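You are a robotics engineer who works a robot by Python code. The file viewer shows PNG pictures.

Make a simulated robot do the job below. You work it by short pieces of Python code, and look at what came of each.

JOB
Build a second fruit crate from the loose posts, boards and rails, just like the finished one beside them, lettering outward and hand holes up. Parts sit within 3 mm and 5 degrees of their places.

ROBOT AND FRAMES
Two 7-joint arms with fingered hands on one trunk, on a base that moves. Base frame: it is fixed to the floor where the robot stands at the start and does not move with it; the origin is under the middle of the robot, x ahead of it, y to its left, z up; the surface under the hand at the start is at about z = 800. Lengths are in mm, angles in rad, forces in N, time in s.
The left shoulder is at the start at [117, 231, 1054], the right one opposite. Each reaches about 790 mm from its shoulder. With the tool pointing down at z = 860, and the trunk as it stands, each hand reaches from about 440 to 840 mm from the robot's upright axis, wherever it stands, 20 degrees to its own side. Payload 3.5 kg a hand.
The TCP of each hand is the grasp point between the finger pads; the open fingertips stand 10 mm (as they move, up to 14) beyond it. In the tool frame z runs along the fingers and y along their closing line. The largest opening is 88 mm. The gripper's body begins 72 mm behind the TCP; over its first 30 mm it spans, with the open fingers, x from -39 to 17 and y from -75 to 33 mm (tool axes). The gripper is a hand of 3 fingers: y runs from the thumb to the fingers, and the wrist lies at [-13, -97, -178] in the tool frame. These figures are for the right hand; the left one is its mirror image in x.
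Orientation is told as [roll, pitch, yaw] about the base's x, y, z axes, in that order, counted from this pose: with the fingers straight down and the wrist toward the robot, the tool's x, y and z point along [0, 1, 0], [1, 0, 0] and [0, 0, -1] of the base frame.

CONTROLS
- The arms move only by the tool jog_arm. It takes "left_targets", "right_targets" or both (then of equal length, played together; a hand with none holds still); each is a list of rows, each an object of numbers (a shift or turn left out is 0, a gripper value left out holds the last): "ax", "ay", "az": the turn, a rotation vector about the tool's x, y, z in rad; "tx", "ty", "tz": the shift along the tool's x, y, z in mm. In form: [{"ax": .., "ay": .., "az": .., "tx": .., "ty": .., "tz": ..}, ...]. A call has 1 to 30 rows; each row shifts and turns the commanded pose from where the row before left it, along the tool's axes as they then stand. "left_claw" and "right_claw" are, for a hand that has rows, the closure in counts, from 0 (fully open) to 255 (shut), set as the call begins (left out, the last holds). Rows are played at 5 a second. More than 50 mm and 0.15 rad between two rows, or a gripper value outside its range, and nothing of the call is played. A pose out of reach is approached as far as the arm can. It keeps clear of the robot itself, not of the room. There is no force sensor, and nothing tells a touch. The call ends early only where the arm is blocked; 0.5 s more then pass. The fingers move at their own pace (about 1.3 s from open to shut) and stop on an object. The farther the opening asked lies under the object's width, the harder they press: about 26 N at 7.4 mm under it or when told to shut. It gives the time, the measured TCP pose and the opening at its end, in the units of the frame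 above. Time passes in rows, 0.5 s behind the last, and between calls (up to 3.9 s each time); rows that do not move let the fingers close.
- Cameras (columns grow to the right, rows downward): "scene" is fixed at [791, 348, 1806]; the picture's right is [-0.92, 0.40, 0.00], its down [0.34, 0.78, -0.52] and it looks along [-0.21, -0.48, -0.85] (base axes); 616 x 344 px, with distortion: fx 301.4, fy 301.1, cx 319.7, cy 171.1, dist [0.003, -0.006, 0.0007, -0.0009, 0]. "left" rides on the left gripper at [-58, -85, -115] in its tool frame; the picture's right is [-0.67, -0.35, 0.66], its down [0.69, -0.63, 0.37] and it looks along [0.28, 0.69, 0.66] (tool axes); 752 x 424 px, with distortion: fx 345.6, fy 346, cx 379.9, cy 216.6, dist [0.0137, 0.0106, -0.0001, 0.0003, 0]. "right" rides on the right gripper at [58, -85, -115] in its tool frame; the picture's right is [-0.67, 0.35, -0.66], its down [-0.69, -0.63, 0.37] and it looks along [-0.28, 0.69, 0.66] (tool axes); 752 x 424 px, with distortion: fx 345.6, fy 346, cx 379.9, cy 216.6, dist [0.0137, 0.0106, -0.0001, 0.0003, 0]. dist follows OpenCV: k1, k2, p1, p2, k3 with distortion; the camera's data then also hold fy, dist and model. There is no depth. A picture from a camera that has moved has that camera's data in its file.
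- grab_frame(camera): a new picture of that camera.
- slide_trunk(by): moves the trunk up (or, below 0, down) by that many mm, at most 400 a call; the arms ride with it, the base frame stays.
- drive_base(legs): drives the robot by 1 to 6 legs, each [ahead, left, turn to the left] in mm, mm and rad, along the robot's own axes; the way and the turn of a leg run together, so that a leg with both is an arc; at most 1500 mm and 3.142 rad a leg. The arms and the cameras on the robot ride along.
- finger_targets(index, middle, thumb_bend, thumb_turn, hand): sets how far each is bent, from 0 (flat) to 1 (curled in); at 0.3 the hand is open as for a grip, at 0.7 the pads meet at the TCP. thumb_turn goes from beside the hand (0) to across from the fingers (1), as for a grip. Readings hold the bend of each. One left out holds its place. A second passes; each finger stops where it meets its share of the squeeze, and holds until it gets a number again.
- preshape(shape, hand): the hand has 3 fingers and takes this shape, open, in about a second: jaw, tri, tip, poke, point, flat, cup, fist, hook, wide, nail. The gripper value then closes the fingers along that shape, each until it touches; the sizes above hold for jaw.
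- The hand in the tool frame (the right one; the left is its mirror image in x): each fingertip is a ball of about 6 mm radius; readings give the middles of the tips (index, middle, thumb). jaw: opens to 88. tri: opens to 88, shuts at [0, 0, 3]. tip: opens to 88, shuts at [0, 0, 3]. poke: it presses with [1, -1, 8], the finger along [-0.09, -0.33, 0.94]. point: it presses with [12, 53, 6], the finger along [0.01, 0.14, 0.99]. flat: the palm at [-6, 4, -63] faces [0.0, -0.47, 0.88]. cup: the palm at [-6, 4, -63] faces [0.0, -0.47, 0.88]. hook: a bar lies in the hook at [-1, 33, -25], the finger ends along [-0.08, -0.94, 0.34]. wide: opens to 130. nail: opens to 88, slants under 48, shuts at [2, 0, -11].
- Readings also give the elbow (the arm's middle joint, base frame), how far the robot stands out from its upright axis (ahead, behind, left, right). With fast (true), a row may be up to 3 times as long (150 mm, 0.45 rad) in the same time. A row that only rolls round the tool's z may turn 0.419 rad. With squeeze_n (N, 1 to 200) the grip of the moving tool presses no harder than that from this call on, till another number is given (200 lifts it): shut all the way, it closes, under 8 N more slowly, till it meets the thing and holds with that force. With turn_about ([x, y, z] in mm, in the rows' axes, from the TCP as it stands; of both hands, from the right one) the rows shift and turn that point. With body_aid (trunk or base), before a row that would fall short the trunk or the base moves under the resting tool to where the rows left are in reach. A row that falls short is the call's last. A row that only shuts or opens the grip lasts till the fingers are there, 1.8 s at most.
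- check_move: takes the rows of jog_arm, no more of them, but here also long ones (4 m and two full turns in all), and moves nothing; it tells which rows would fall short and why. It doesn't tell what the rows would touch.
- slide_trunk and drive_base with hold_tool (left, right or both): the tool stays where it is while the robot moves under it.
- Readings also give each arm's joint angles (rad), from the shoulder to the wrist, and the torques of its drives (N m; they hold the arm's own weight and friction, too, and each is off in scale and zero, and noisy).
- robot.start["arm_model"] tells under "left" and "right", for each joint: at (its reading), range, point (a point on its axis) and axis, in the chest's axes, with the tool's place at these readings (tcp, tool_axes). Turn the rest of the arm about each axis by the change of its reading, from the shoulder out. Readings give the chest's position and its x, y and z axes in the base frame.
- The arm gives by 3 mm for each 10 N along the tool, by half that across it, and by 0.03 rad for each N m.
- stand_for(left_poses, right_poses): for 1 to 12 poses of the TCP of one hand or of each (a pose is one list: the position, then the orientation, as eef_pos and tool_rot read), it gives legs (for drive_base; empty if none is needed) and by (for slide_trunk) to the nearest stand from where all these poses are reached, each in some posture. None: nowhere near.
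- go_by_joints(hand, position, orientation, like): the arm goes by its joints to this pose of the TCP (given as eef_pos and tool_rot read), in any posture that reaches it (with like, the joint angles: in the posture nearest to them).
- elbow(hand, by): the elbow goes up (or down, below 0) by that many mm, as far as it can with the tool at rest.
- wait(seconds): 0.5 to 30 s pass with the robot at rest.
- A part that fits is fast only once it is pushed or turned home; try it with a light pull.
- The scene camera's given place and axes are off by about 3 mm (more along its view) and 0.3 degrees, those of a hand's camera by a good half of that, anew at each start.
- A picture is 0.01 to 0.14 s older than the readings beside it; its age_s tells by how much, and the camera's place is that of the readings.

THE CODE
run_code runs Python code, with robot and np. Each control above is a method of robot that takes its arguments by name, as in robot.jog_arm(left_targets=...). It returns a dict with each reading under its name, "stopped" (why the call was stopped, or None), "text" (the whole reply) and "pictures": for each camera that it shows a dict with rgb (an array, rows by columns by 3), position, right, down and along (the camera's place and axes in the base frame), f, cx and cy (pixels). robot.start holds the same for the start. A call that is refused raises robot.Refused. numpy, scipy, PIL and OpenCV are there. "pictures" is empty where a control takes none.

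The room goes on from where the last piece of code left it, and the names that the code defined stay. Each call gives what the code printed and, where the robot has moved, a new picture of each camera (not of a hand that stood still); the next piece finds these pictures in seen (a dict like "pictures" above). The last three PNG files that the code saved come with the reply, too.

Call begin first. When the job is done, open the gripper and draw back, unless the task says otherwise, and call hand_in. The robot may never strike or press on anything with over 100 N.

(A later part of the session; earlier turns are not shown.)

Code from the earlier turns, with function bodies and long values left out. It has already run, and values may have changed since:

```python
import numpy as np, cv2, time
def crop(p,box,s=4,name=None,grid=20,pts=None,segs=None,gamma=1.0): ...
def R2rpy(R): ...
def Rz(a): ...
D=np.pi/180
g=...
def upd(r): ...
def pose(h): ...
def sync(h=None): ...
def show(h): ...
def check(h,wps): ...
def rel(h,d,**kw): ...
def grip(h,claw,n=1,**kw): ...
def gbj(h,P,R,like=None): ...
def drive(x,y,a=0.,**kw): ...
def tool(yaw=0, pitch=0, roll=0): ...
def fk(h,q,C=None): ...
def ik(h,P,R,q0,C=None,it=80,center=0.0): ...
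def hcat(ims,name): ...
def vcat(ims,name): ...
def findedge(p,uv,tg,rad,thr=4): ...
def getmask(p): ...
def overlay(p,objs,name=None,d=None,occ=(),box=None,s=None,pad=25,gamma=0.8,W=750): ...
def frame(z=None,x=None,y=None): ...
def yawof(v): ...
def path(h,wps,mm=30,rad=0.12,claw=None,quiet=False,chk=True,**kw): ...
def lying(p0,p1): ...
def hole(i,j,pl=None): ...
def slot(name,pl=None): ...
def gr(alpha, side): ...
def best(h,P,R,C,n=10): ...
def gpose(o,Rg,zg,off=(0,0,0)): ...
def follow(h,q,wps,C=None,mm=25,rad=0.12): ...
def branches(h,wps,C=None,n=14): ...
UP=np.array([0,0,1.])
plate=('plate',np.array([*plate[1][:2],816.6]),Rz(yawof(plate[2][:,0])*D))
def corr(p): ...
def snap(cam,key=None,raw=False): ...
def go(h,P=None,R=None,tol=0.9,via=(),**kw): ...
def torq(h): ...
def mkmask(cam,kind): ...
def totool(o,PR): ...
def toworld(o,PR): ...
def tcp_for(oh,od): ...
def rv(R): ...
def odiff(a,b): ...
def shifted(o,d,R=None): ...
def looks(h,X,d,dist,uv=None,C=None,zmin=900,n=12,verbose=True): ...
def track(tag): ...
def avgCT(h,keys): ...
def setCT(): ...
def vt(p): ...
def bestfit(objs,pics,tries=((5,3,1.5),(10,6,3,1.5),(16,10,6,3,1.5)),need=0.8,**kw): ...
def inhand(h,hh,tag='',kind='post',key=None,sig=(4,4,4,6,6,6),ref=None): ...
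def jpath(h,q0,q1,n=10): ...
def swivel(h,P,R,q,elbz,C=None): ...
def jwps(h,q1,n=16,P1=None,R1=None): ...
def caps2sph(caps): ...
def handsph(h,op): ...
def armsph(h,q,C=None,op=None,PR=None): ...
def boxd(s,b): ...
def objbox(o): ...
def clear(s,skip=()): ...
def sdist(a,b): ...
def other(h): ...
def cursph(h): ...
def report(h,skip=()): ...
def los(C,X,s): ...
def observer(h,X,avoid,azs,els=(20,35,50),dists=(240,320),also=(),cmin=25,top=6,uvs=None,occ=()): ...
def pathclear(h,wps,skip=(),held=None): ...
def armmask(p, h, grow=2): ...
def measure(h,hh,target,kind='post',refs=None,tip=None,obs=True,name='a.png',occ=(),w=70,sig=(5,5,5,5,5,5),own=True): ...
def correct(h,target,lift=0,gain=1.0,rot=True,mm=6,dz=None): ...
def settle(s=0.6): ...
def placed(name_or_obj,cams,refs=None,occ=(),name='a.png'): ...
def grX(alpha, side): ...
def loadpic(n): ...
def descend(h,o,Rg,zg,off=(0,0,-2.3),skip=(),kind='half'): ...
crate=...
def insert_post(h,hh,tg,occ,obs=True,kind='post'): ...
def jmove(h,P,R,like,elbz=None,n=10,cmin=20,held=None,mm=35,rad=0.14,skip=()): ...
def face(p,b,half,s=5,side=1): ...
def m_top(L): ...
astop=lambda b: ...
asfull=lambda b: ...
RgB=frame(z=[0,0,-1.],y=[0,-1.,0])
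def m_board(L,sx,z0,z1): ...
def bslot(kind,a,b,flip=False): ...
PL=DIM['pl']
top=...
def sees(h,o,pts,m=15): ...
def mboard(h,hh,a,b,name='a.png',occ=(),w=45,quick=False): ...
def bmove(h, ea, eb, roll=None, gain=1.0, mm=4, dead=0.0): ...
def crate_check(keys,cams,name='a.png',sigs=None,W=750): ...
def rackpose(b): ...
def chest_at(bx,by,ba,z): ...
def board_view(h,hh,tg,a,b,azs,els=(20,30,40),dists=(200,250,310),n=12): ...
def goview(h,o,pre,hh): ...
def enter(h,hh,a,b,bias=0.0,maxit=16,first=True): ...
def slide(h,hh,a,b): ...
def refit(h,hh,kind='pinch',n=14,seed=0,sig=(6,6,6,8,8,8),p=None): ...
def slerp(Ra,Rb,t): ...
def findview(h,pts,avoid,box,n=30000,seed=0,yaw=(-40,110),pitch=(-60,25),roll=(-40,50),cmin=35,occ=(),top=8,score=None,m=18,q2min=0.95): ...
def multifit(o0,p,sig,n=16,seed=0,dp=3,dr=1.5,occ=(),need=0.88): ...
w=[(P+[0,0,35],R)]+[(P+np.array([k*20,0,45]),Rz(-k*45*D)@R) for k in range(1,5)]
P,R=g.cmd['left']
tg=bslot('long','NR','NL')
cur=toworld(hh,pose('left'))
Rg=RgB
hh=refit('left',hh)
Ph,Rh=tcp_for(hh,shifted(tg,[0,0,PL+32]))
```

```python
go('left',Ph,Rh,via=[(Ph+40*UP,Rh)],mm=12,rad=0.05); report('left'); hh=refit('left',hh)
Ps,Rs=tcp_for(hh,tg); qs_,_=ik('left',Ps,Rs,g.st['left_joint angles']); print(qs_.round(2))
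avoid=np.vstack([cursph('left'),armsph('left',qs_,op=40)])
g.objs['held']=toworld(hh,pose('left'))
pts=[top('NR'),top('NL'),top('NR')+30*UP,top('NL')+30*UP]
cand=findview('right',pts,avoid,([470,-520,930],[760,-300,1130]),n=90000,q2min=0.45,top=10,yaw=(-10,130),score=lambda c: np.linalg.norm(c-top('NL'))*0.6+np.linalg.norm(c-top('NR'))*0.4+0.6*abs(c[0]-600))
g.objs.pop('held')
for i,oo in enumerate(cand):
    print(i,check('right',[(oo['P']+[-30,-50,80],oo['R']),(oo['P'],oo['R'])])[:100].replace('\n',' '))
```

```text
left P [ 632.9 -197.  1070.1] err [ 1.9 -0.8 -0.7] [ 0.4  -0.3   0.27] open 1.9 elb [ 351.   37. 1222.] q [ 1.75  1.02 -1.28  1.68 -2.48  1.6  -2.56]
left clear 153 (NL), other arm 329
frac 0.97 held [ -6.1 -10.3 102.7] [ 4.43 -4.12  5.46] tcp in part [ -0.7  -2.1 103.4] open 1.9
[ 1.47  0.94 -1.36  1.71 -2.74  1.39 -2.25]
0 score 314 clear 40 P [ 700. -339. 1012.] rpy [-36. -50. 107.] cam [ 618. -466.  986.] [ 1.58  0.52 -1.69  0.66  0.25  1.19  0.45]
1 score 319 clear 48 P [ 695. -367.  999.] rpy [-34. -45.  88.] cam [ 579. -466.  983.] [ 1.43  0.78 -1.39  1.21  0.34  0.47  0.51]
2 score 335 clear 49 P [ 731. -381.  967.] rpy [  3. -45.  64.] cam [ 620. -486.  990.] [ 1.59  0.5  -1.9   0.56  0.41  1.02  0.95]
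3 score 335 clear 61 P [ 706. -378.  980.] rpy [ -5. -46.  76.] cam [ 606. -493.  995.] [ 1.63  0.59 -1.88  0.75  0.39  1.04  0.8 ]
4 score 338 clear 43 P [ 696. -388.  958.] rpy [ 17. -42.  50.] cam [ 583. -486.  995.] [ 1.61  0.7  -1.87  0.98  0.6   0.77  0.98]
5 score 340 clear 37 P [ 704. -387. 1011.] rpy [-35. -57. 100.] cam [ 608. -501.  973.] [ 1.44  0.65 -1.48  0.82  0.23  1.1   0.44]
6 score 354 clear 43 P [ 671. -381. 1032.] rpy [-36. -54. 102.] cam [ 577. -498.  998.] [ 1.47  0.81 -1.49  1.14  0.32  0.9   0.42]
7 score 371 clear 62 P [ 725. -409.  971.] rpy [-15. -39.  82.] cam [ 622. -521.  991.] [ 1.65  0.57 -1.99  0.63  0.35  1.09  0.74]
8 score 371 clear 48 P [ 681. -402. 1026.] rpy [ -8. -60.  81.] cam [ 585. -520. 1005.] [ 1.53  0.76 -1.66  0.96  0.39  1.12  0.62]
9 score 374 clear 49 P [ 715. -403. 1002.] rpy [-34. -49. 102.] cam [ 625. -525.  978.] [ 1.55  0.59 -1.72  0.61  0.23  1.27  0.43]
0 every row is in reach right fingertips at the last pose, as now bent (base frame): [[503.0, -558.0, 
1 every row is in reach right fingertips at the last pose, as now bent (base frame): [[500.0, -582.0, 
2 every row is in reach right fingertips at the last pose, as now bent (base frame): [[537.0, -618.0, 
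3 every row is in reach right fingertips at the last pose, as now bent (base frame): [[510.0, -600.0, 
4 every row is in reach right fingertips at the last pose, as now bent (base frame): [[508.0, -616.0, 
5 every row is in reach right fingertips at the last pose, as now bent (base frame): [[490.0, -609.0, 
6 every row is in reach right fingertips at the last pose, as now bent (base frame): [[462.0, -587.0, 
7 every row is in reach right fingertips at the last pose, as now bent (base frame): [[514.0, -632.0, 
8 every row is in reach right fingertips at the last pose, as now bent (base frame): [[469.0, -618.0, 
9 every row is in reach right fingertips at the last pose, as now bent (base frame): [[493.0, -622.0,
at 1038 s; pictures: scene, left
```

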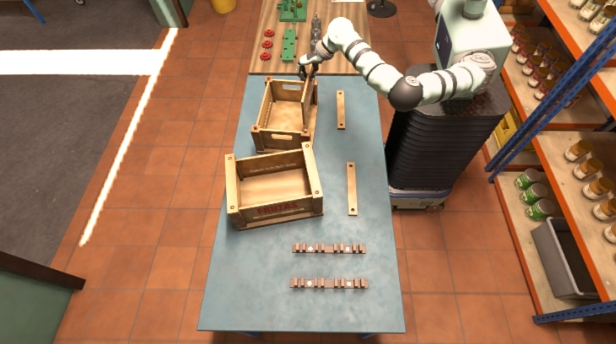

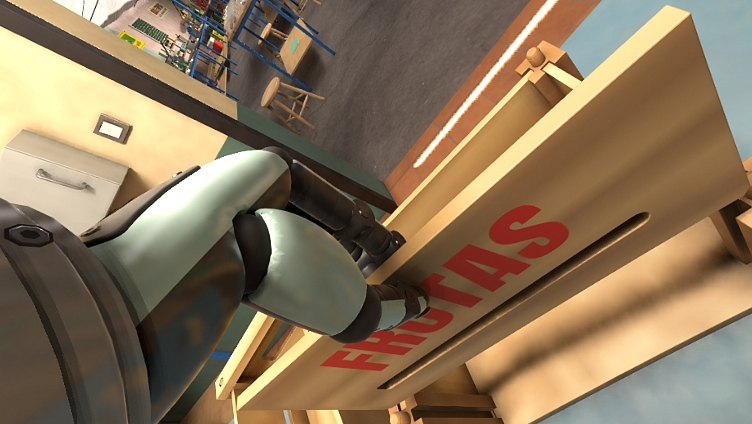

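```python
upd(robot.elbow(hand='left',by=45)); sync(); show('left')
qs_,_=ik('left',Ps,Rs,g.st['left_joint angles']); print(qs_.round(2))
avoid=np.vstack([cursph('left'),armsph('left',qs_,op=40)])
g.objs['held']=toworld(hh,pose('left'))
cand=findview('right',pts,avoid,([470,-480,940],[740,-280,1130]),n=120000,q2min=0.55,top=10,cmin=62,yaw=(-10,130),seed=1,score=lambda c: np.linalg.norm(c-top('NL'))*0.6+np.linalg.norm(c-top('NR'))*0.4+0.3*abs(c[0]-600))
g.objs.pop('held')
for i,oo in enumerate(cand):
    print(i,check('right',[(oo['P']+[-30,-50,80],oo['R']),(oo['P'],oo['R'])])[:100].replace('\n',' '), fk('right',oo['q'])[2][[3,5]].round(0).tolist())
```

```text
left P [ 633.3 -197.1 1070.1] err [0. 0. 0.] [0. 0. 0.] open 2.5 elb [ 347.   30. 1260.] q [ 1.92  1.04 -1.53  1.68 -2.31  1.42 -2.43]
[ 1.65  0.95 -1.62  1.7  -2.61  1.23 -2.08]
0 score 340 clear 67 P [ 697. -391.  991.] rpy [-23. -45.  84.] cam [ 585. -496.  990.] [ 1.61  0.77 -1.75  1.09  0.53  0.74  0.5 ]
1 score 360 clear 70 P [ 699. -412.  986.] rpy [-12. -42.  74.] cam [ 585. -513. 1003.] [ 1.67  0.78 -1.89  1.07  0.56  0.76  0.67]
2 score 372 clear 62 P [ 676. -406.  992.] rpy [  3. -46.  68.] cam [ 573. -518. 1013.] [ 1.65  0.79 -1.87  1.06  0.47  0.91  0.82]
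3 score 396 clear 64 P [ 656. -419. 1026.] rpy [-30. -51. 100.] cam [ 567. -543. 1004.] [ 1.57  0.89 -1.71  1.16  0.36  1.05  0.42]
4 score 423 clear 68 P [ 579. -428.  979.] rpy [-22. -57.  61.] cam [ 438. -482.  955.] [ 0.75  0.94 -0.83  1.94 -0.77 -0.26  1.74]
5 score 425 clear 71 P [ 565. -419.  973.] rpy [ 14. -44.  26.] cam [ 419. -456. 1004.] [ 0.99  1.05 -1.07  2.07 -0.07 -0.62  1.83]
6 score 426 clear 68 P [ 536. -393.  966.] rpy [ 24. -55.  10.] cam [ 384. -413.  971.] [ 0.87  0.91 -1.15  2.14 -0.46 -0.98  2.21]
7 score 427 clear 93 P [ 654. -399. 1123.] rpy [20. -7. 22.] cam [ 556. -420. 1240.] [ 1.73  0.88 -1.16  1.36  1.9  -1.1   0.91]
8 score 427 clear 63 P [ 576. -419.  993.] rpy [-28. -44.  69.] cam [ 437. -483.  985.] [ 1.04  1.08 -1.06  2.01 -0.19 -0.35  1.32]
9 score 428 clear 64 P [ 561. -404.  977.] rpy [-19. -54.  66.] cam [ 426. -476.  960.] [ 0.78  0.93 -0.84  1.95 -0.55 -0.15  1.5 ]
0 every row is in reach right fingertips at the last pose, as now bent (base frame): [[492.0, -604.0,  [[383.0, -692.0, 1152.0], [619.0, -571.0, 1043.0]]
1 every row is in reach right fingertips at the last pose, as now bent (base frame): [[491.0, -627.0,  [[383.0, -691.0, 1170.0], [624.0, -589.0, 1052.0]]
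2 every row is in reach right fingertips at the last pose, as now bent (base frame): [[473.0, -616.0,  [[382.0, -695.0, 1164.0], [624.0, -595.0, 1045.0]]
3 every row is in reach right fingertips at the last pose, as now bent (base frame): [[433.0, -614.0,  [[368.0, -726.0, 1157.0], [611.0, -615.0, 1052.0]]
4 every row is in reach right fingertips at the last pose, as now bent (base frame): [[376.0, -603.0,  [[259.0, -797.0, 999.0], [438.0, -573.0, 991.0]]
5 every row is in reach right fingertips at the last pose, as now bent (base frame): [[381.0, -604.0,  [[289.0, -804.0, 1059.0], [421.0, -551.0, 1027.0]]
6 every row is in reach right fingertips at the last pose, as now bent (base frame): [[357.0, -578.0,  [[283.0, -782.0, 1008.0], [370.0, -510.0, 977.0]]
7 every row is in reach right fingertips at the last pose, as now bent (base frame): [[484.0, -626.0,  [[372.0, -706.0, 1213.0], [574.0, -510.0, 1273.0]]
8 every row is in reach right fingertips at the last pose, as now bent (base frame): [[380.0, -586.0,  [[292.0, -806.0, 1073.0], [442.0, -563.0, 1041.0]]
9 every row is in reach right fingertips at the last pose, as now bent (base frame): [[368.0, -572.0,  [[266.0, -794.0, 1003.0], [439.0, -565.0, 999.0]]
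at 1044 s; pictures: scene
```

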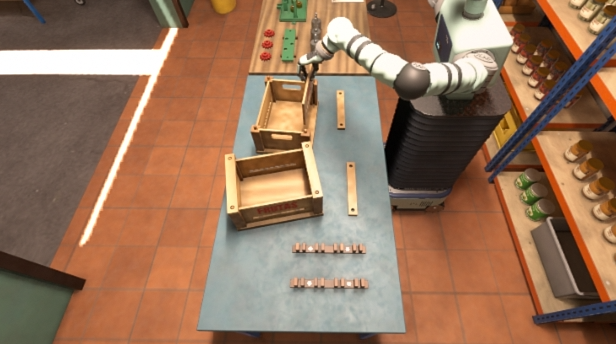

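```python
oo=cand[0]
goview('right',oo,[-40,-20,110],hh)
hh=mboard('left',hh,'NR','NL',occ=[crate])
```

```text
path clear 49 (shaft1), other arm 133
right P [ 694.8 -387.8  991.8] err [-1.8  2.7  0.4] [-0.09  0.06 -0.05] open 81.3 elb [ 355. -689. 1021.] q [ 1.1   0.58 -0.62  1.13  2.38 -0.79 -1.28]
right clear 57 (shaft1), other arm 151
t 1051.0 NR (along,across,up) [-2.49 -0.6  26.03] NL [-2.52 -2.81 29.39] rot [ 1.59 -0.81 -0.52] inl 0.42 [(498, 783), (413, 606)] open 2.7
at 1051 s; pictures: scene, right, a.png
```

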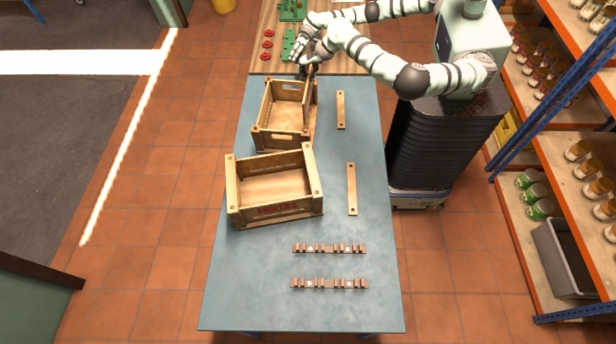

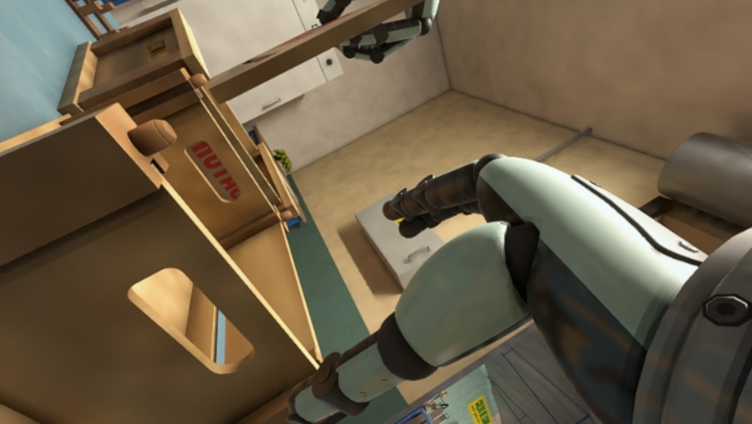

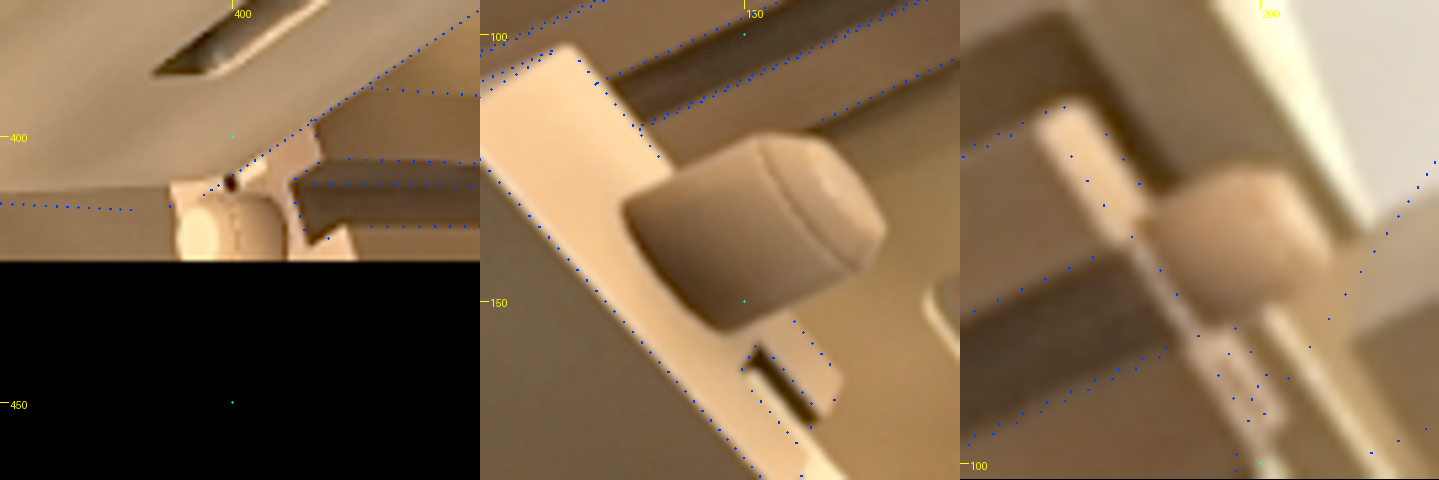

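```python
hh=refit('left',hh)
hh=mboard('left',hh,'NR','NL',occ=[crate],name=None)
o=[g.cur,g.objs['NR'],g.objs['NL'],plate]; oc=[crate]+[g.objs[k] for k in ('BR','BL','BF','FR','FL')]
hcat([overlay(g.ps[0],o,occ=oc,W=900),overlay(g.ps[1],o,occ=oc,W=900)],'a.png')
```

```text
frac 0.98 held [-15.3  -8.5 102.3] [ 2.3  -8.93  6.1 ] tcp in part [ -0.2  -3.6 103.7] open 2.7
t 1051.0 NR (along,across,up) [-4.04  3.29 36.66] NL [-4.65 -5.61 22.09] rot [-0.57  3.5  -2.12] inl 0.98 [(747, 772), (466, 580)] open 2.7
at 1054 s; pictures: a.png
```

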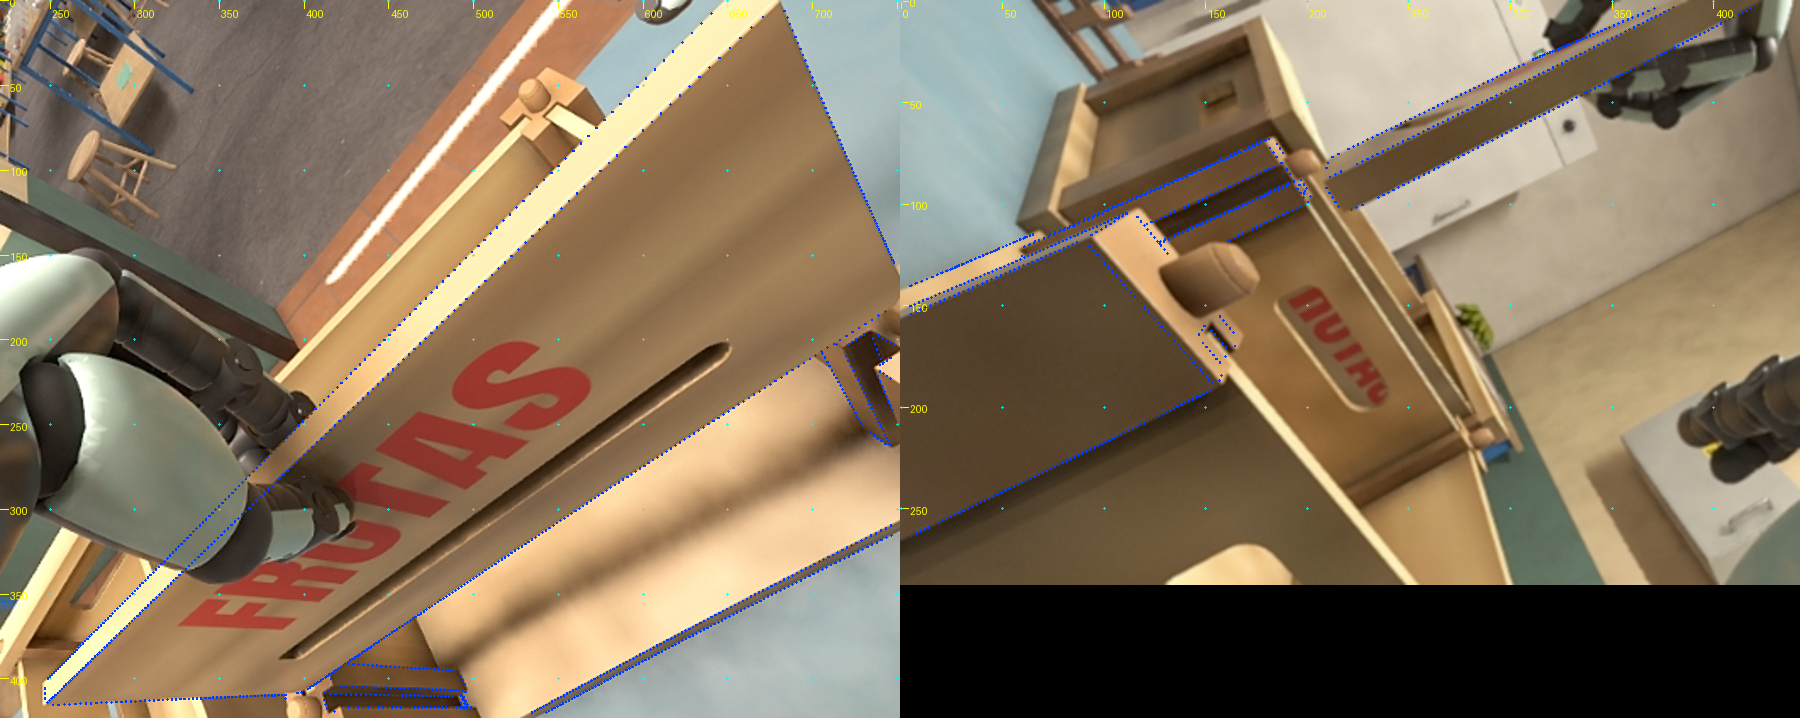

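```python
for k in range(3):
    settle(2); hh=mboard('left',hh,'NL','NR',occ=[crate],name=None); print('   ',rv(hh[2]@Rg).round(2),(-hh[2].T@hh[1]).round(1),g.st['left_fingertips'])
show('left')
```

```text
t 1058.1 NL (along,across,up) [ 4.73  5.62 21.91] NR [ 4.13 -3.25 36.32] rot [ 0.58 -3.47 -2.11] inl 0.98 [(748, 772), (474, 583)] open 2.7
    [ 2.3  -8.91  6.08] [ -0.1  -3.5 103.8] [[-8.5, 1.9, 2.3], [10.8, 4.0, 2.0], [-0.7, -13.2, 2.8]]
t 1062.2 NL (along,across,up) [ 4.66  5.58 22.06] NR [ 4.05 -3.31 36.63] rot [ 0.57 -3.5  -2.11] inl 0.98 [(739, 771), (461, 580)] open 2.7
    [ 2.3  -8.91  6.08] [ -0.1  -3.5 103.8] [[-8.5, 1.9, 2.3], [10.8, 4.0, 2.0], [-0.7, -13.2, 2.8]]
t 1066.2 NL (along,across,up) [ 4.66  5.58 22.07] NR [ 4.05 -3.29 36.67] rot [ 0.57 -3.51 -2.11] inl 0.98 [(745, 771), (469, 581)] open 2.7
    [ 2.3  -8.91  6.08] [ -0.1  -3.5 103.8] [[-8.5, 1.9, 2.3], [10.8, 4.0, 2.0], [-0.7, -13.2, 2.8]]
left P [ 632.1 -194.7 1068.5] err [-1.2  2.4 -1.6] [0. 0. 0.] open 2.7 elb [ 347.   32. 1263.] q [ 1.92  1.05 -1.53  1.68 -2.31  1.43 -2.43]
at 1066 s; pictures: scene
```

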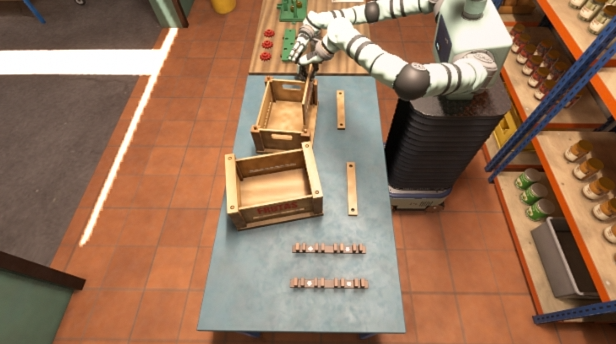

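```python
if 'mboard0' not in globals(): mboard0=mboard
def mboard(h,hh,a,b,**kw):
    h2=mboard0(h,hh,a,b,**kw)
    if g.inl[0][0]/g.inl[0][1]<0.8:
        h2=refit(h,hh); h2=mboard0(h,h2,a,b,**kw)
        if g.inl[0][0]/g.inl[0][1]<0.7: raise RuntimeError('fit')
    g.hh=h2
    return h2
M=lambda hh,nm=None: mboard('left',hh,'NL','NR',occ=[crate],name=nm,w=36)
bmove('left',(0,0,20),(0,0,28),roll=0); hh=M(hh)
bmove('left',(0,0,19),(0,0,26)); hh=M(hh,'a.png'); print(rv(hh[2]@Rg).round(2)); show('left')
```

```text
t 1069.6 NL (along,across,up) [ 1.68  0.32 18.87] NR [ 1.5  -0.81 28.06] rot [-0.03 -2.2  -0.27] inl 0.99 [(751, 770), (541, 597)] open 2.7
t 1072.6 NL (along,across,up) [-0.4  -0.61 19.44] NR [-0.51  0.24 26.61] rot [-0.07 -1.72  0.2 ] inl 0.99 [(766, 786), (497, 601)] open 2.7
[ 2.2  -9.02  6.12]
left P [ 633.9 -193.6 1063.6] err [1.6 0.8 0.1] [-0.13  0.17  0.15] open 2.7 elb [ 349.   25. 1262.] q [ 1.94  1.02 -1.56  1.67 -2.34  1.47 -2.41]
at 1073 s; pictures: scene, left, a.png
```

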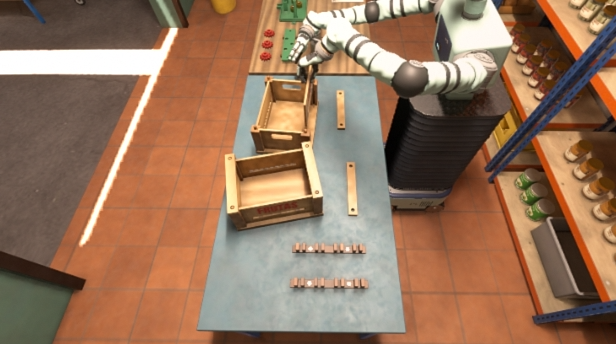

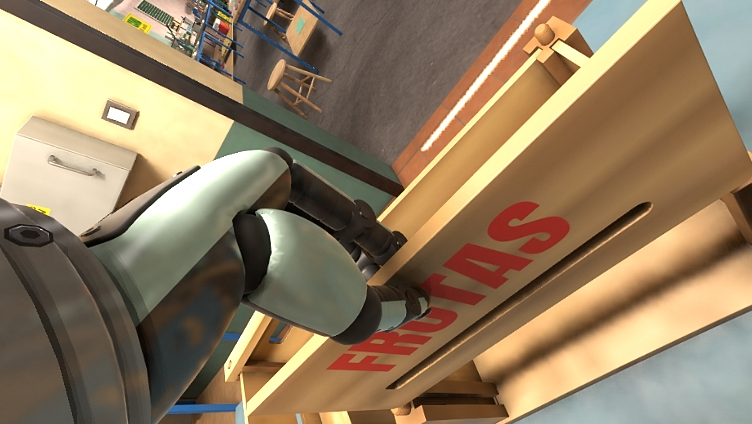

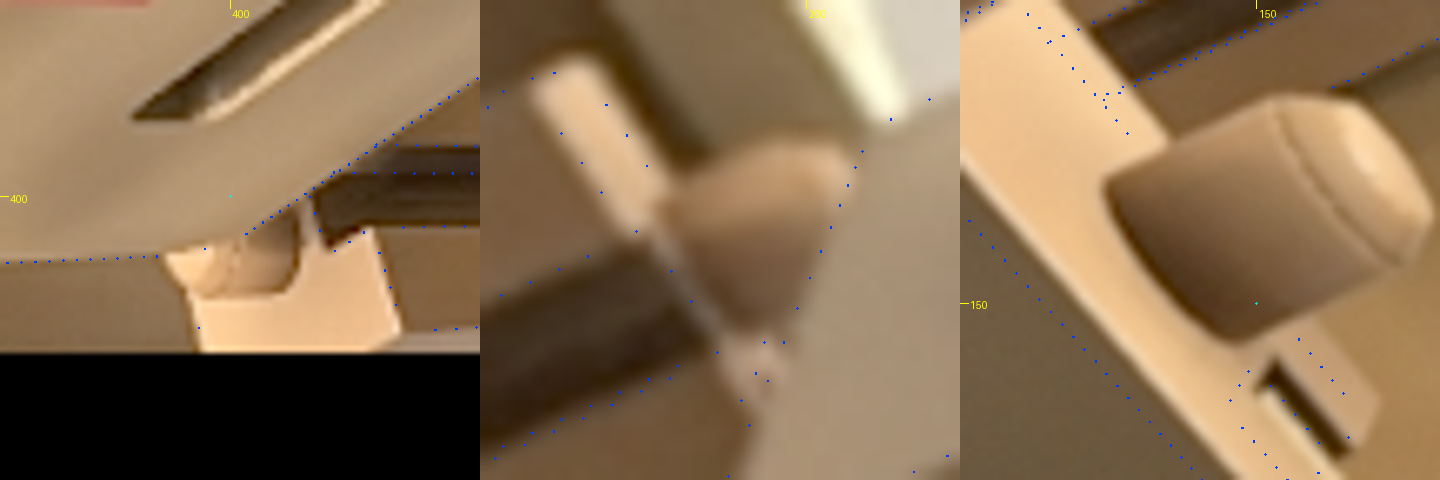

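```python
bmove('left',(0,0,4),(0,0,10)); hh=M(hh)
hh,ok=enter('left',hh,'NL','NR',first=False,maxit=12); print(ok); print(rv(hh[2]@Rg).round(2),(-hh[2].T@hh[1]).round(1))
```

```text
t 1076.6 NL (along,across,up) [-0.28  1.8   4.52] NR [-0.35  1.17 10.02] rot [ 0.84 -1.32 -0.14] inl 0.98 [(745, 780), (495, 596)] open 2.4
t 1079.7 NL (along,across,up) [  1.61 -11.16   9.44] NR [-0.41 13.55 -9.25] rot [-0.25  4.48  5.95] inl 0.39 [(497, 744), (437, 608)] open 2.7
frac 0.99 held [-13.4  -8.5 102.1] [ 2.81 -8.19  1.97] tcp in part [ -1.1  -3.2 103.2] open 2.7
t 1079.7 NL (along,across,up) [-1.99 -9.67  5.21] NR [-2.56  6.64  7.23] rot [-0.59 -0.51  3.91] inl 0.99 [(705, 733), (475, 579)] open 2.7
t 1087.1 NL (along,across,up) [-0.59  1.19  3.49] NR [-0.62  0.72  6.96] rot [ 0.04 -0.83 -0.11] inl 0.99 [(727, 759), (470, 580)] open 3.0
t 1090.9 NL (along,across,up) [-4.91 -3.35  9.37] NR [-5.16  5.82  3.33] rot [0.84 1.46 2.19] inl 0.98 [(718, 757), (489, 592)] open 1.1
t 1094.2 NL (along,across,up) [-1.11  1.26  2.42] NR [-1.26 -4.7   8.44] rot [-0.07 -1.44 -1.43] inl 0.97 [(715, 746), (462, 574)] open 2.4
t 1097.2 NL (along,across,up) [-0.45  0.92  3.63] NR [-0.52  0.17  9.15] rot [ 0.46 -1.32 -0.18] inl 0.98 [(702, 745), (481, 590)] open 1.3
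t 1100.2 NL (along,across,up) [0.45 0.44 2.71] NR [ 0.39 -0.29  8.2 ] rot [ 0.48 -1.32 -0.17] inl 0.98 [(708, 745), (469, 581)] open 1.3
t 1103.4 NL (along,across,up) [ 0.26  0.45 -3.12] NR [ 0.19 -0.34  2.46] rot [ 0.47 -1.34 -0.18] inl 0.97 [(711, 744), (458, 580)] open 1.3
t 1106.6 NL (along,across,up) [ 1.36 -0.77 -9.87] NR [ 1.26  0.67 -3.  ] rot [ 0.21 -1.64  0.35] inl 0.97 [(710, 744), (451, 563)] open 2.0
both in
True
[ 2.26 -5.07  2.12] [ -1.3  -3.5 103.4]
at 1107 s; pictures: scene, left, a.png
```

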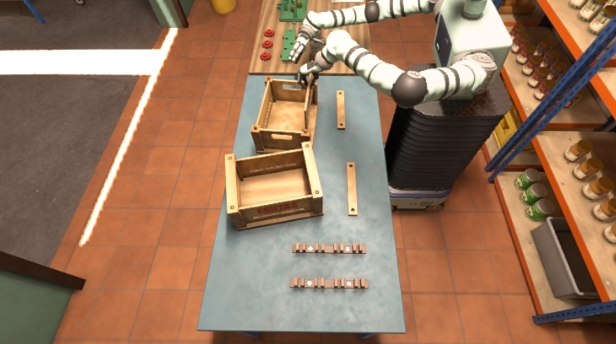

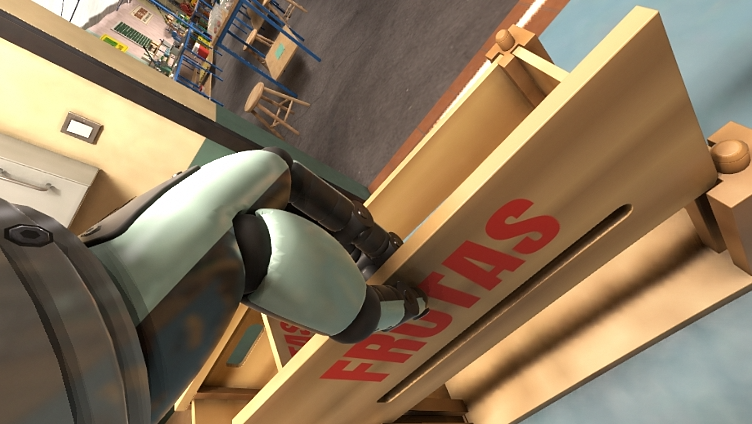

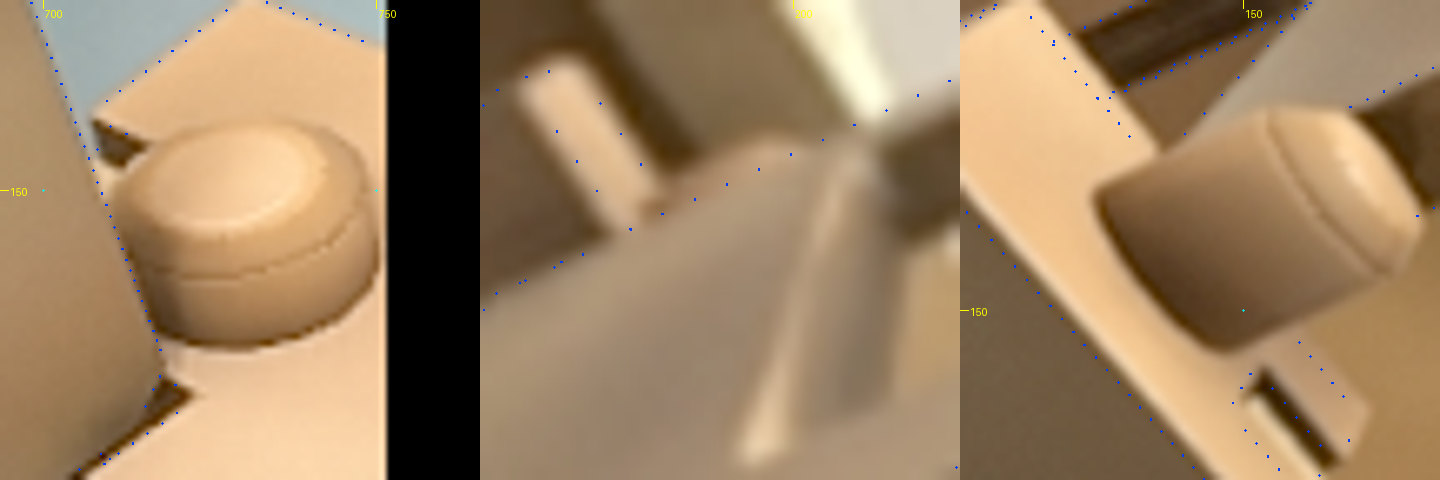

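```python
show('left'); report('left')
print(check('left',[(g.cmd['left'][0]-115*UP,None)])[:80])
pathclear('left',[(g.cmd['left'][0]-112*UP,None)],skip=['NL','NR'])
res=slide('left',hh,'NL','NR'); print(res[1]); show('left')
```

```text
left P [ 631.  -196.6 1033.7] err [-1.3 -0.8 -1.1] [-0.12  0.06 -0.38] open 2.0 elb [ 348.   38. 1243.] q [ 1.84  1.05 -1.52  1.71 -2.33  1.34 -2.37]
left clear 128 (NL), other arm 138
every row is in reach
left fingertips at the last pose, as now bent (base frame)
path clear 95 (plate), other arm 127
t 1110.3 NL (along,across,up) [  0.96  -0.83 -14.86] NR [  0.93   0.51 -11.44] rot [-0.1  -0.82  0.32] inl 0.98 [(708, 741), (505, 578)] open 1.0
[-0.25 -0.36  0.34 -0.15  0.01  0.08  0.08]
t 1114.1 NL (along,across,up) [ -0.86  -0.85 -28.9 ] NR [ -0.86  -0.57 -29.62] rot [-0.05  0.17  0.07] inl 0.97 [(713, 753), (466, 531)] open 1.6
[ 0.    0.12  0.41 -0.37  0.    0.03  0.02]
t 1118.4 NL (along,across,up) [ -0.61   0.36 -54.94] NR [ -0.61   0.45 -55.78] rot [-0.23  0.2   0.02] inl 0.89 [(642, 720), (397, 487)] open 3.0
[-0.08  0.11  0.3   0.   -0.04  0.08  0.11]
t 1122.5 NL (along,across,up) [  0.51  -1.4  -84.44] NR [  0.51   0.06 -83.7 ] rot [-0.57 -0.18  0.35] inl 0.98 [(577, 673), (276, 401)] open 3.7
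[ 0.63 -0.06  0.18  0.26 -0.01  0.1   0.06]
t 1126.3 NL (along,across,up) [   1.14   -1.   -110.63] NR [   1.13    0.48 -109.23] rot [-0.25 -0.33  0.35] inl 0.98 [(628, 703), (335, 398)] open 3.7
[ 0.18  0.08  0.26  0.47  0.03  0.12 -0.01]
t 1129.8 NL (along,across,up) [   0.2    -0.5  -117.93] NR [   0.2     0.42 -118.17] rot [0.22 0.06 0.22] inl 0.96 [(612, 712), (329, 397)] open 3.4
[-1.25 -0.2  -0.97  1.33  0.31  0.19  0.  ]
left clear 90 (NR), other arm 125
True
left P [ 632.5 -198.   921.3] err [1.1 0.5 0.3] [ 0.2  -0.59 -0.01] open 3.4 elb [ 364.   24. 1189.] q [ 1.66  0.95 -1.61  1.7  -2.56  1.23 -2.18]
at 1130 s; pictures: scene, left, a.png
```

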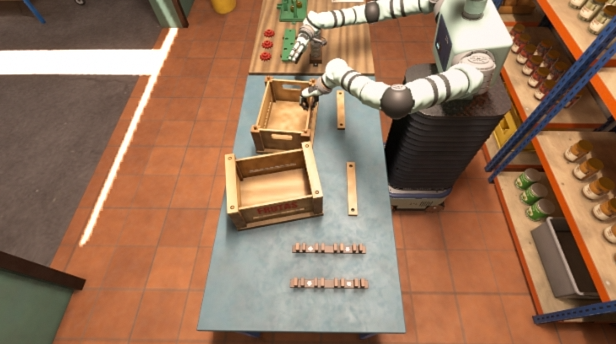

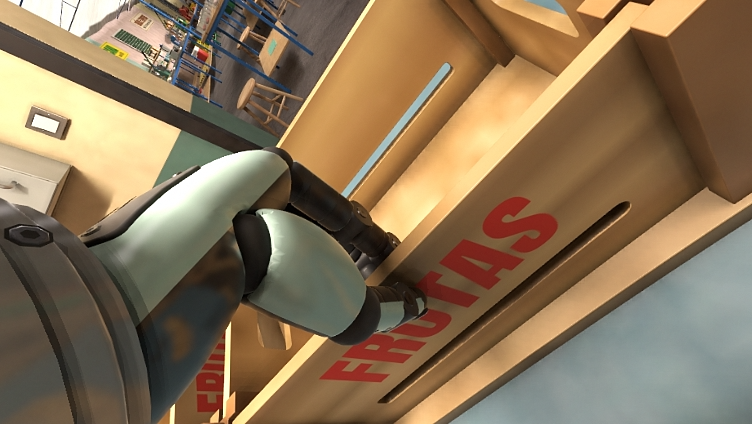

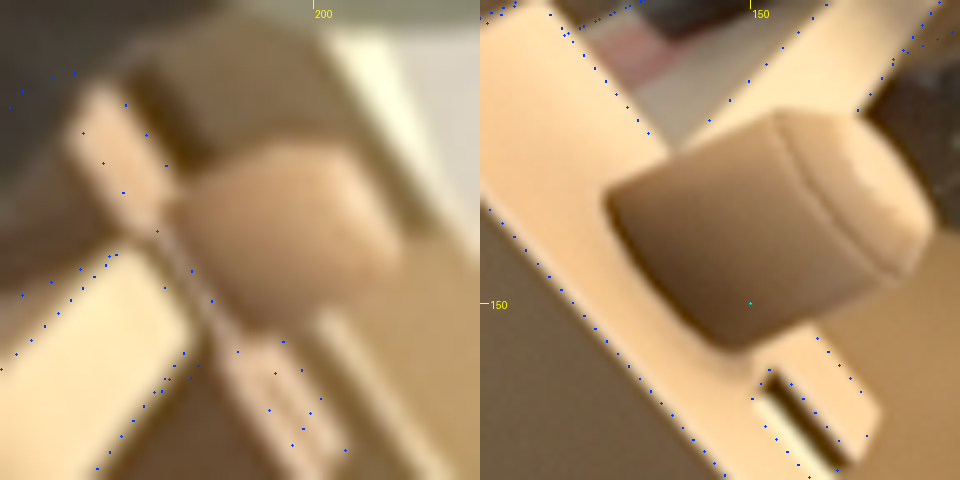

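```python
g.objs['BN']=g.cur
sync('left'); rel('left',[0,0,1],quiet=True); grip('left',140); settle(0.5)
rel('left',[0,0,70],mm=15,quiet=True); rel('left',[-50,-10,70],mm=20); settle(0.5)
r=crate_check(['BN','NL','NR'],['left','right']); 
```

```text
left open 38.9 tips [[-5.2, 25.7, 3.5], [9.1, 26.3, 2.4], [0.3, -25.7, 3.0]] bend [0.51, 0.52, 0.53, 1.0]
left P [ 583.5 -208.6 1061.9] err [ 1.  -0.6 -0.4] [-0.05  0.06  0.05] open 39.3 elb [ 335.   42. 1270.] q [ 1.96  1.1  -1.55  1.9  -2.35  1.47 -2.32]
BN [-0.27 -0.63  0.8 ] [-0.2   0.43 -0.1 ]
NL [-0.05  0.71  1.11] [0.06 0.3  0.35]
NR [-0.02 -0.02  1.58] [0.08 0.01 0.28]
[(617, 648), (372, 459)] cams [ 0.4  0.2 -2.6  0.  -0.1  0.   0.1  0.9 -0.8 -0.   0.1 -0. ]
at 1138 s; pictures: scene, left, a.png
```

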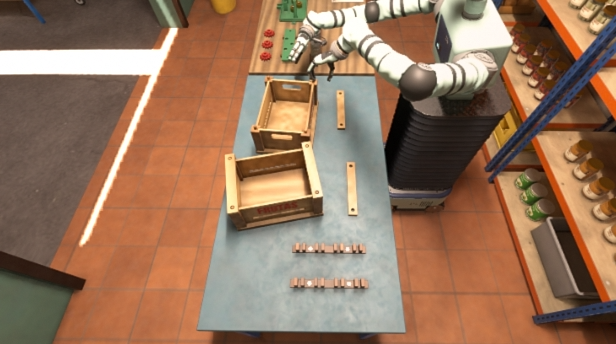

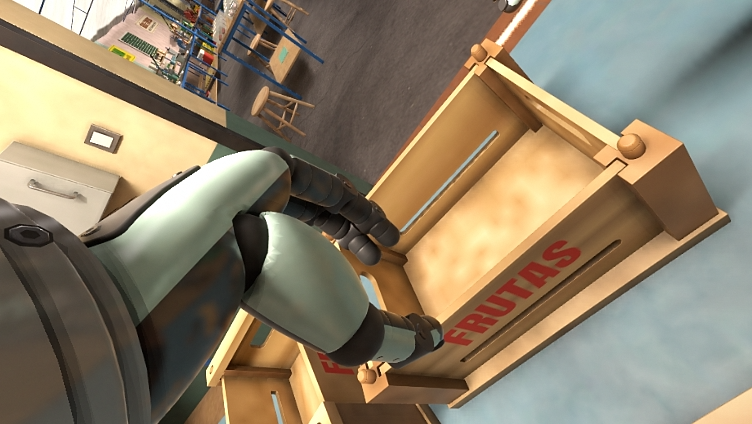

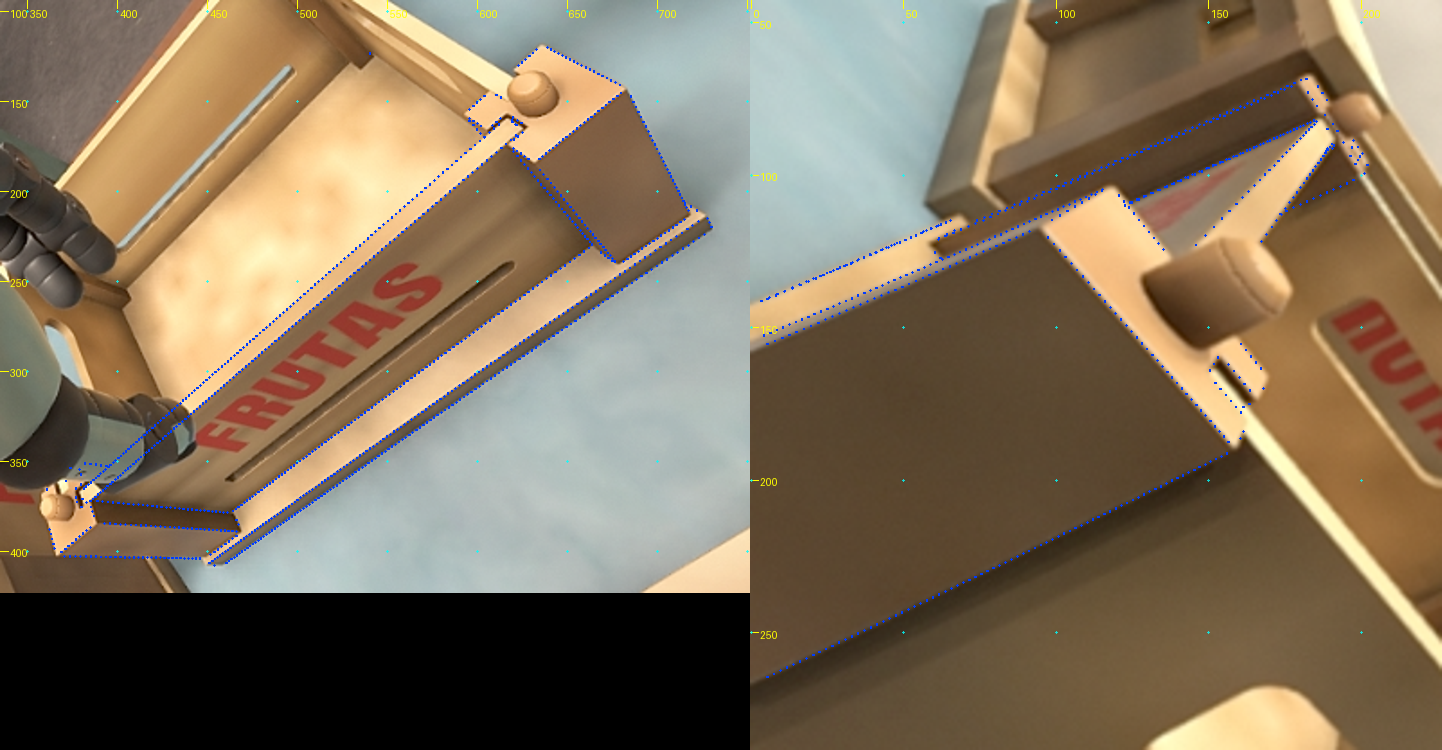

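```python
g.objs.update({k:v for k,v in r.items() if k in('BN',)})
sync()
w=[(g.cmd['right'][0]+[-40,-30,110],None),([480,-620,1170],tool(5))]
print(check('right',w)[:120]); print(pathclear('right',w))
path('right',w,mm=35,rad=0.12); report('right')
w=[([560,-60,1150],tool(0))]
print(pathclear('left',w)); path('left',w,mm=35,rad=0.12)
Pq=np.array([520,-40,1150.]); Rq=tool(0)
q1,ok=ik('left',Pq,Rq,[1.6,1.4,-1.1,2.1,1.8,-1.5,1.5],center=0.1); print(ok,q1.round(2))
qa=np.array(g.st['left_joint angles'])
for t in np.linspace(0,1,11):
    qq=qa+(q1-qa)*t; P,R,pts,_=fk('left',qq); s=armsph('left',qq); print(round(t,1),P.round(0),'elb',pts[3].round(0),'clear %.0f'%clear(s)[0],'other %.0f'%sdist(s,cursph('right')))
```

```text
every row is in reach
right fingertips at the last pose, as now bent (base frame): [[234.0, -775.0, 1167.0], [230.0, -78
path clear 58 (shaft1), other arm 139
57.63042133276464
right P [ 481.1 -621.2 1170.3] err [ 1.1 -1.2  0.3] [ 0.14 -0.28  0.14] open 81.3 elb [ 188. -847. 1287.] q [ 2.14  1.68 -1.47  2.1   2.11 -1.54  1.28]
right clear 202 (shafts), other arm 287
path clear 121 (BN), other arm 286
121.20599065919504
left P [ 560.1  -61.8 1150.2] err [ 0.1 -1.8  0.2] [0.06 0.17 0.04] open 39.3 elb [ 236.  127. 1276.] q [ 2.    1.53 -1.47  1.84 -2.01  1.48 -2.77]
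True [ 1.68  1.63 -1.05  1.96  2.02 -1.62  1.27]
0.0 [ 556.  -60. 1152.] elb [ 235.  126. 1277.] clear 195 other 414
0.1 [ 547. -141. 1175.] elb [ 234.  129. 1273.] clear 220 other 401
0.2 [ 541. -199. 1233.] elb [ 232.  132. 1270.] clear 280 other 362
0.3 [ 547. -218. 1307.] elb [ 230.  134. 1266.] clear 319 other 350
0.4 [ 569. -195. 1368.] elb [ 228.  136. 1263.] clear 354 other 382
0.5 [ 601. -145. 1393.] elb [ 225.  139. 1260.] clear 367 other 414
0.6 [ 628.  -89. 1375.] elb [ 223.  141. 1257.] clear 330 other 443
0.7 [ 637.  -47. 1322.] elb [ 220.  143. 1254.] clear 309 other 473
0.8 [ 620.  -28. 1254.] elb [ 217.  146. 1252.] clear 284 other 476
0.9 [ 578.  -28. 1192.] elb [ 215.  148. 1249.] clear 232 other 446
1.0 [ 520.  -40. 1150.] elb [ 212.  150. 1247.] clear 204 other 428
at 1147 s; pictures: scene, right, left
```

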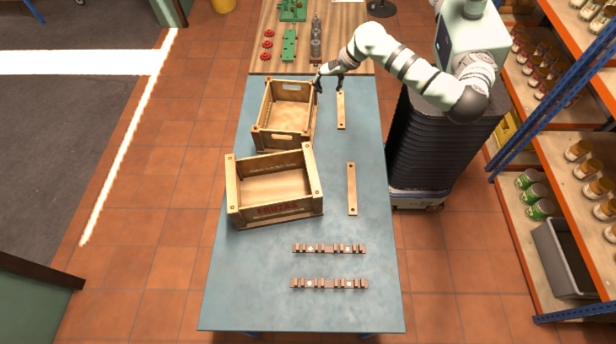

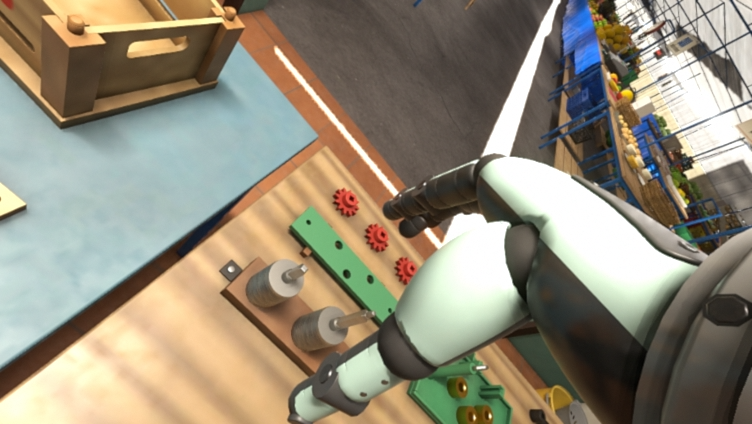

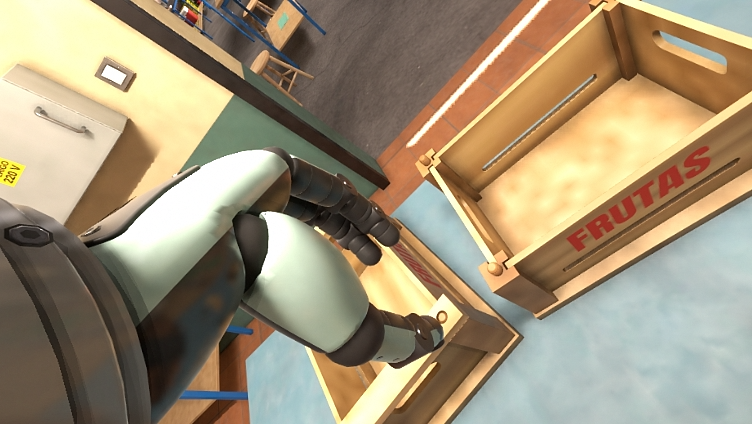

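```python
qm=qa+(q1-qa)*0.45; Pm,Rm=fk('left',qm)[:2]
gbj('left',Pm,Rm,like=qm); gbj('left',Pq,Rq,like=q1); report('left')
drive(40,-130,0.)
show('left'); show('right')
rail2=g.objs['rail2']; rail1=g.objs['rail1']
Pp,Rp=gpose(rail2,RgB,11); print(Pp,R2rpy(Rp)/D)
print(check('right',[(Pp+120*UP,Rp),(Pp,Rp)])); pathclear('right',[(Pp+120*UP,Rp),(Pp+20*UP,Rp)],skip=['rail2','table'])
```

```text
left P [ 584.3 -172.  1387.1] err [-0.3  0.2  0.9] [-0.2   0.19 -0.15] open 39.3 elb [ 224.  139. 1266.] q [ 1.86  1.59 -1.28  1.9  -0.18  0.09 -0.97]
left P [ 520.   -39.8 1150.1] err [-0.   0.2  0.1] [0.06 0.23 0.15] open 39.3 elb [ 208.  148. 1254.] q [ 1.7   1.65 -1.07  1.97  2.02 -1.61  1.27]
left clear 204 (crate), other arm 429
base [  43.294 -126.662    0.005]
left P [ 531.8  188.6 1150.1] err [0. 0. 0.] [0. 0. 0.] open 39.3 elb [ 217.  373. 1253.] q [ 1.7   1.65 -1.07  1.97  2.02 -1.61  1.27]
right P [ 498.3 -391.8 1170.5] err [0. 0. 0.] [0. 0. 0.] open 81.3 elb [ 208. -619. 1288.] q [ 2.16  1.67 -1.49  2.1   2.1  -1.53  1.28]
[ 497.767 -298.039  810.931] [ 0.     0.    -0.318]
every row is in reach
right fingertips at the last pose, as now bent (base frame): [[380.0, -492.0, 809.0], [374.0, -505.0, 808.0], [286.0, -455.0, 810.0]]
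path clear 43 (NR), other arm 380
at 1156 s; pictures: scene, right, left
```

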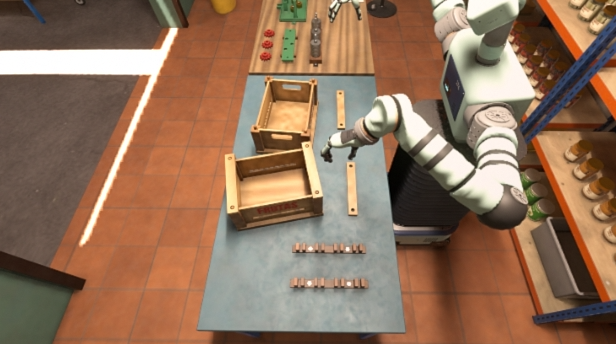

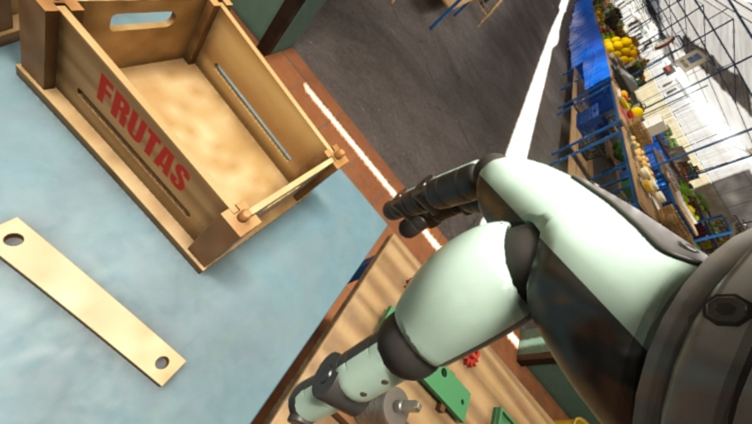

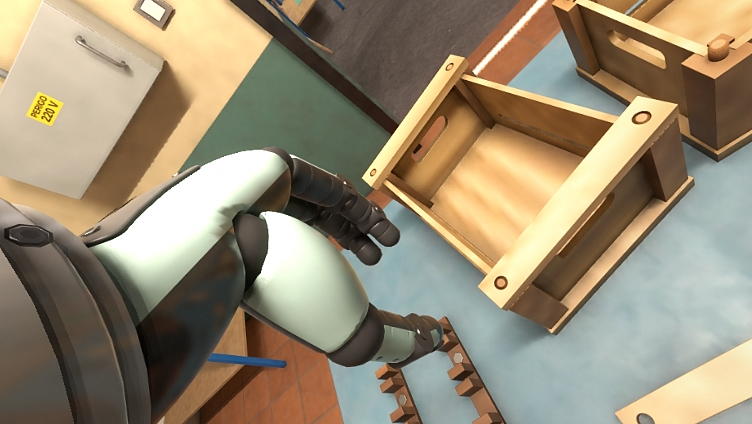

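```python
pl_=snap('left','refrail'); im1=crop(pl_,(600,85,690,150),s=7); im2=crop(pl_,(465,250,555,315),s=7)
sync(); go('right',Pp+60*UP,Rp,via=[(Pp+150*UP,Rp)],mm=30,claw=95); report('right')
p=snap('right'); p['mask']=mkmask('right','half')
ob=multifit(rail2,p,[4,4,2,0.5,0.5,2]); hcat([overlay(p,[ob]),vcat([im1,im2],None)],'a.png'); print(g.st['right_fingertips'])
```

```text
right P [ 497.5 -298.4  870.5] err [-0.3 -0.3 -0.4] [-0.06  0.29  0.24] open 54.1 elb [ 342. -561. 1181.] q [ 1.59  1.16 -1.75  2.26  1.03 -1.36  2.16]
right clear 49 (rail2), other arm 417
frac 1.00 [ 498.6 -297.1  799.8] [ 0.1  0.3 89.7]
[[5.0, 34.3, 3.5], [-9.3, 33.1, 3.4], [-0.1, -33.7, 2.7]]
at 1162 s; pictures: scene, right, a.png
```

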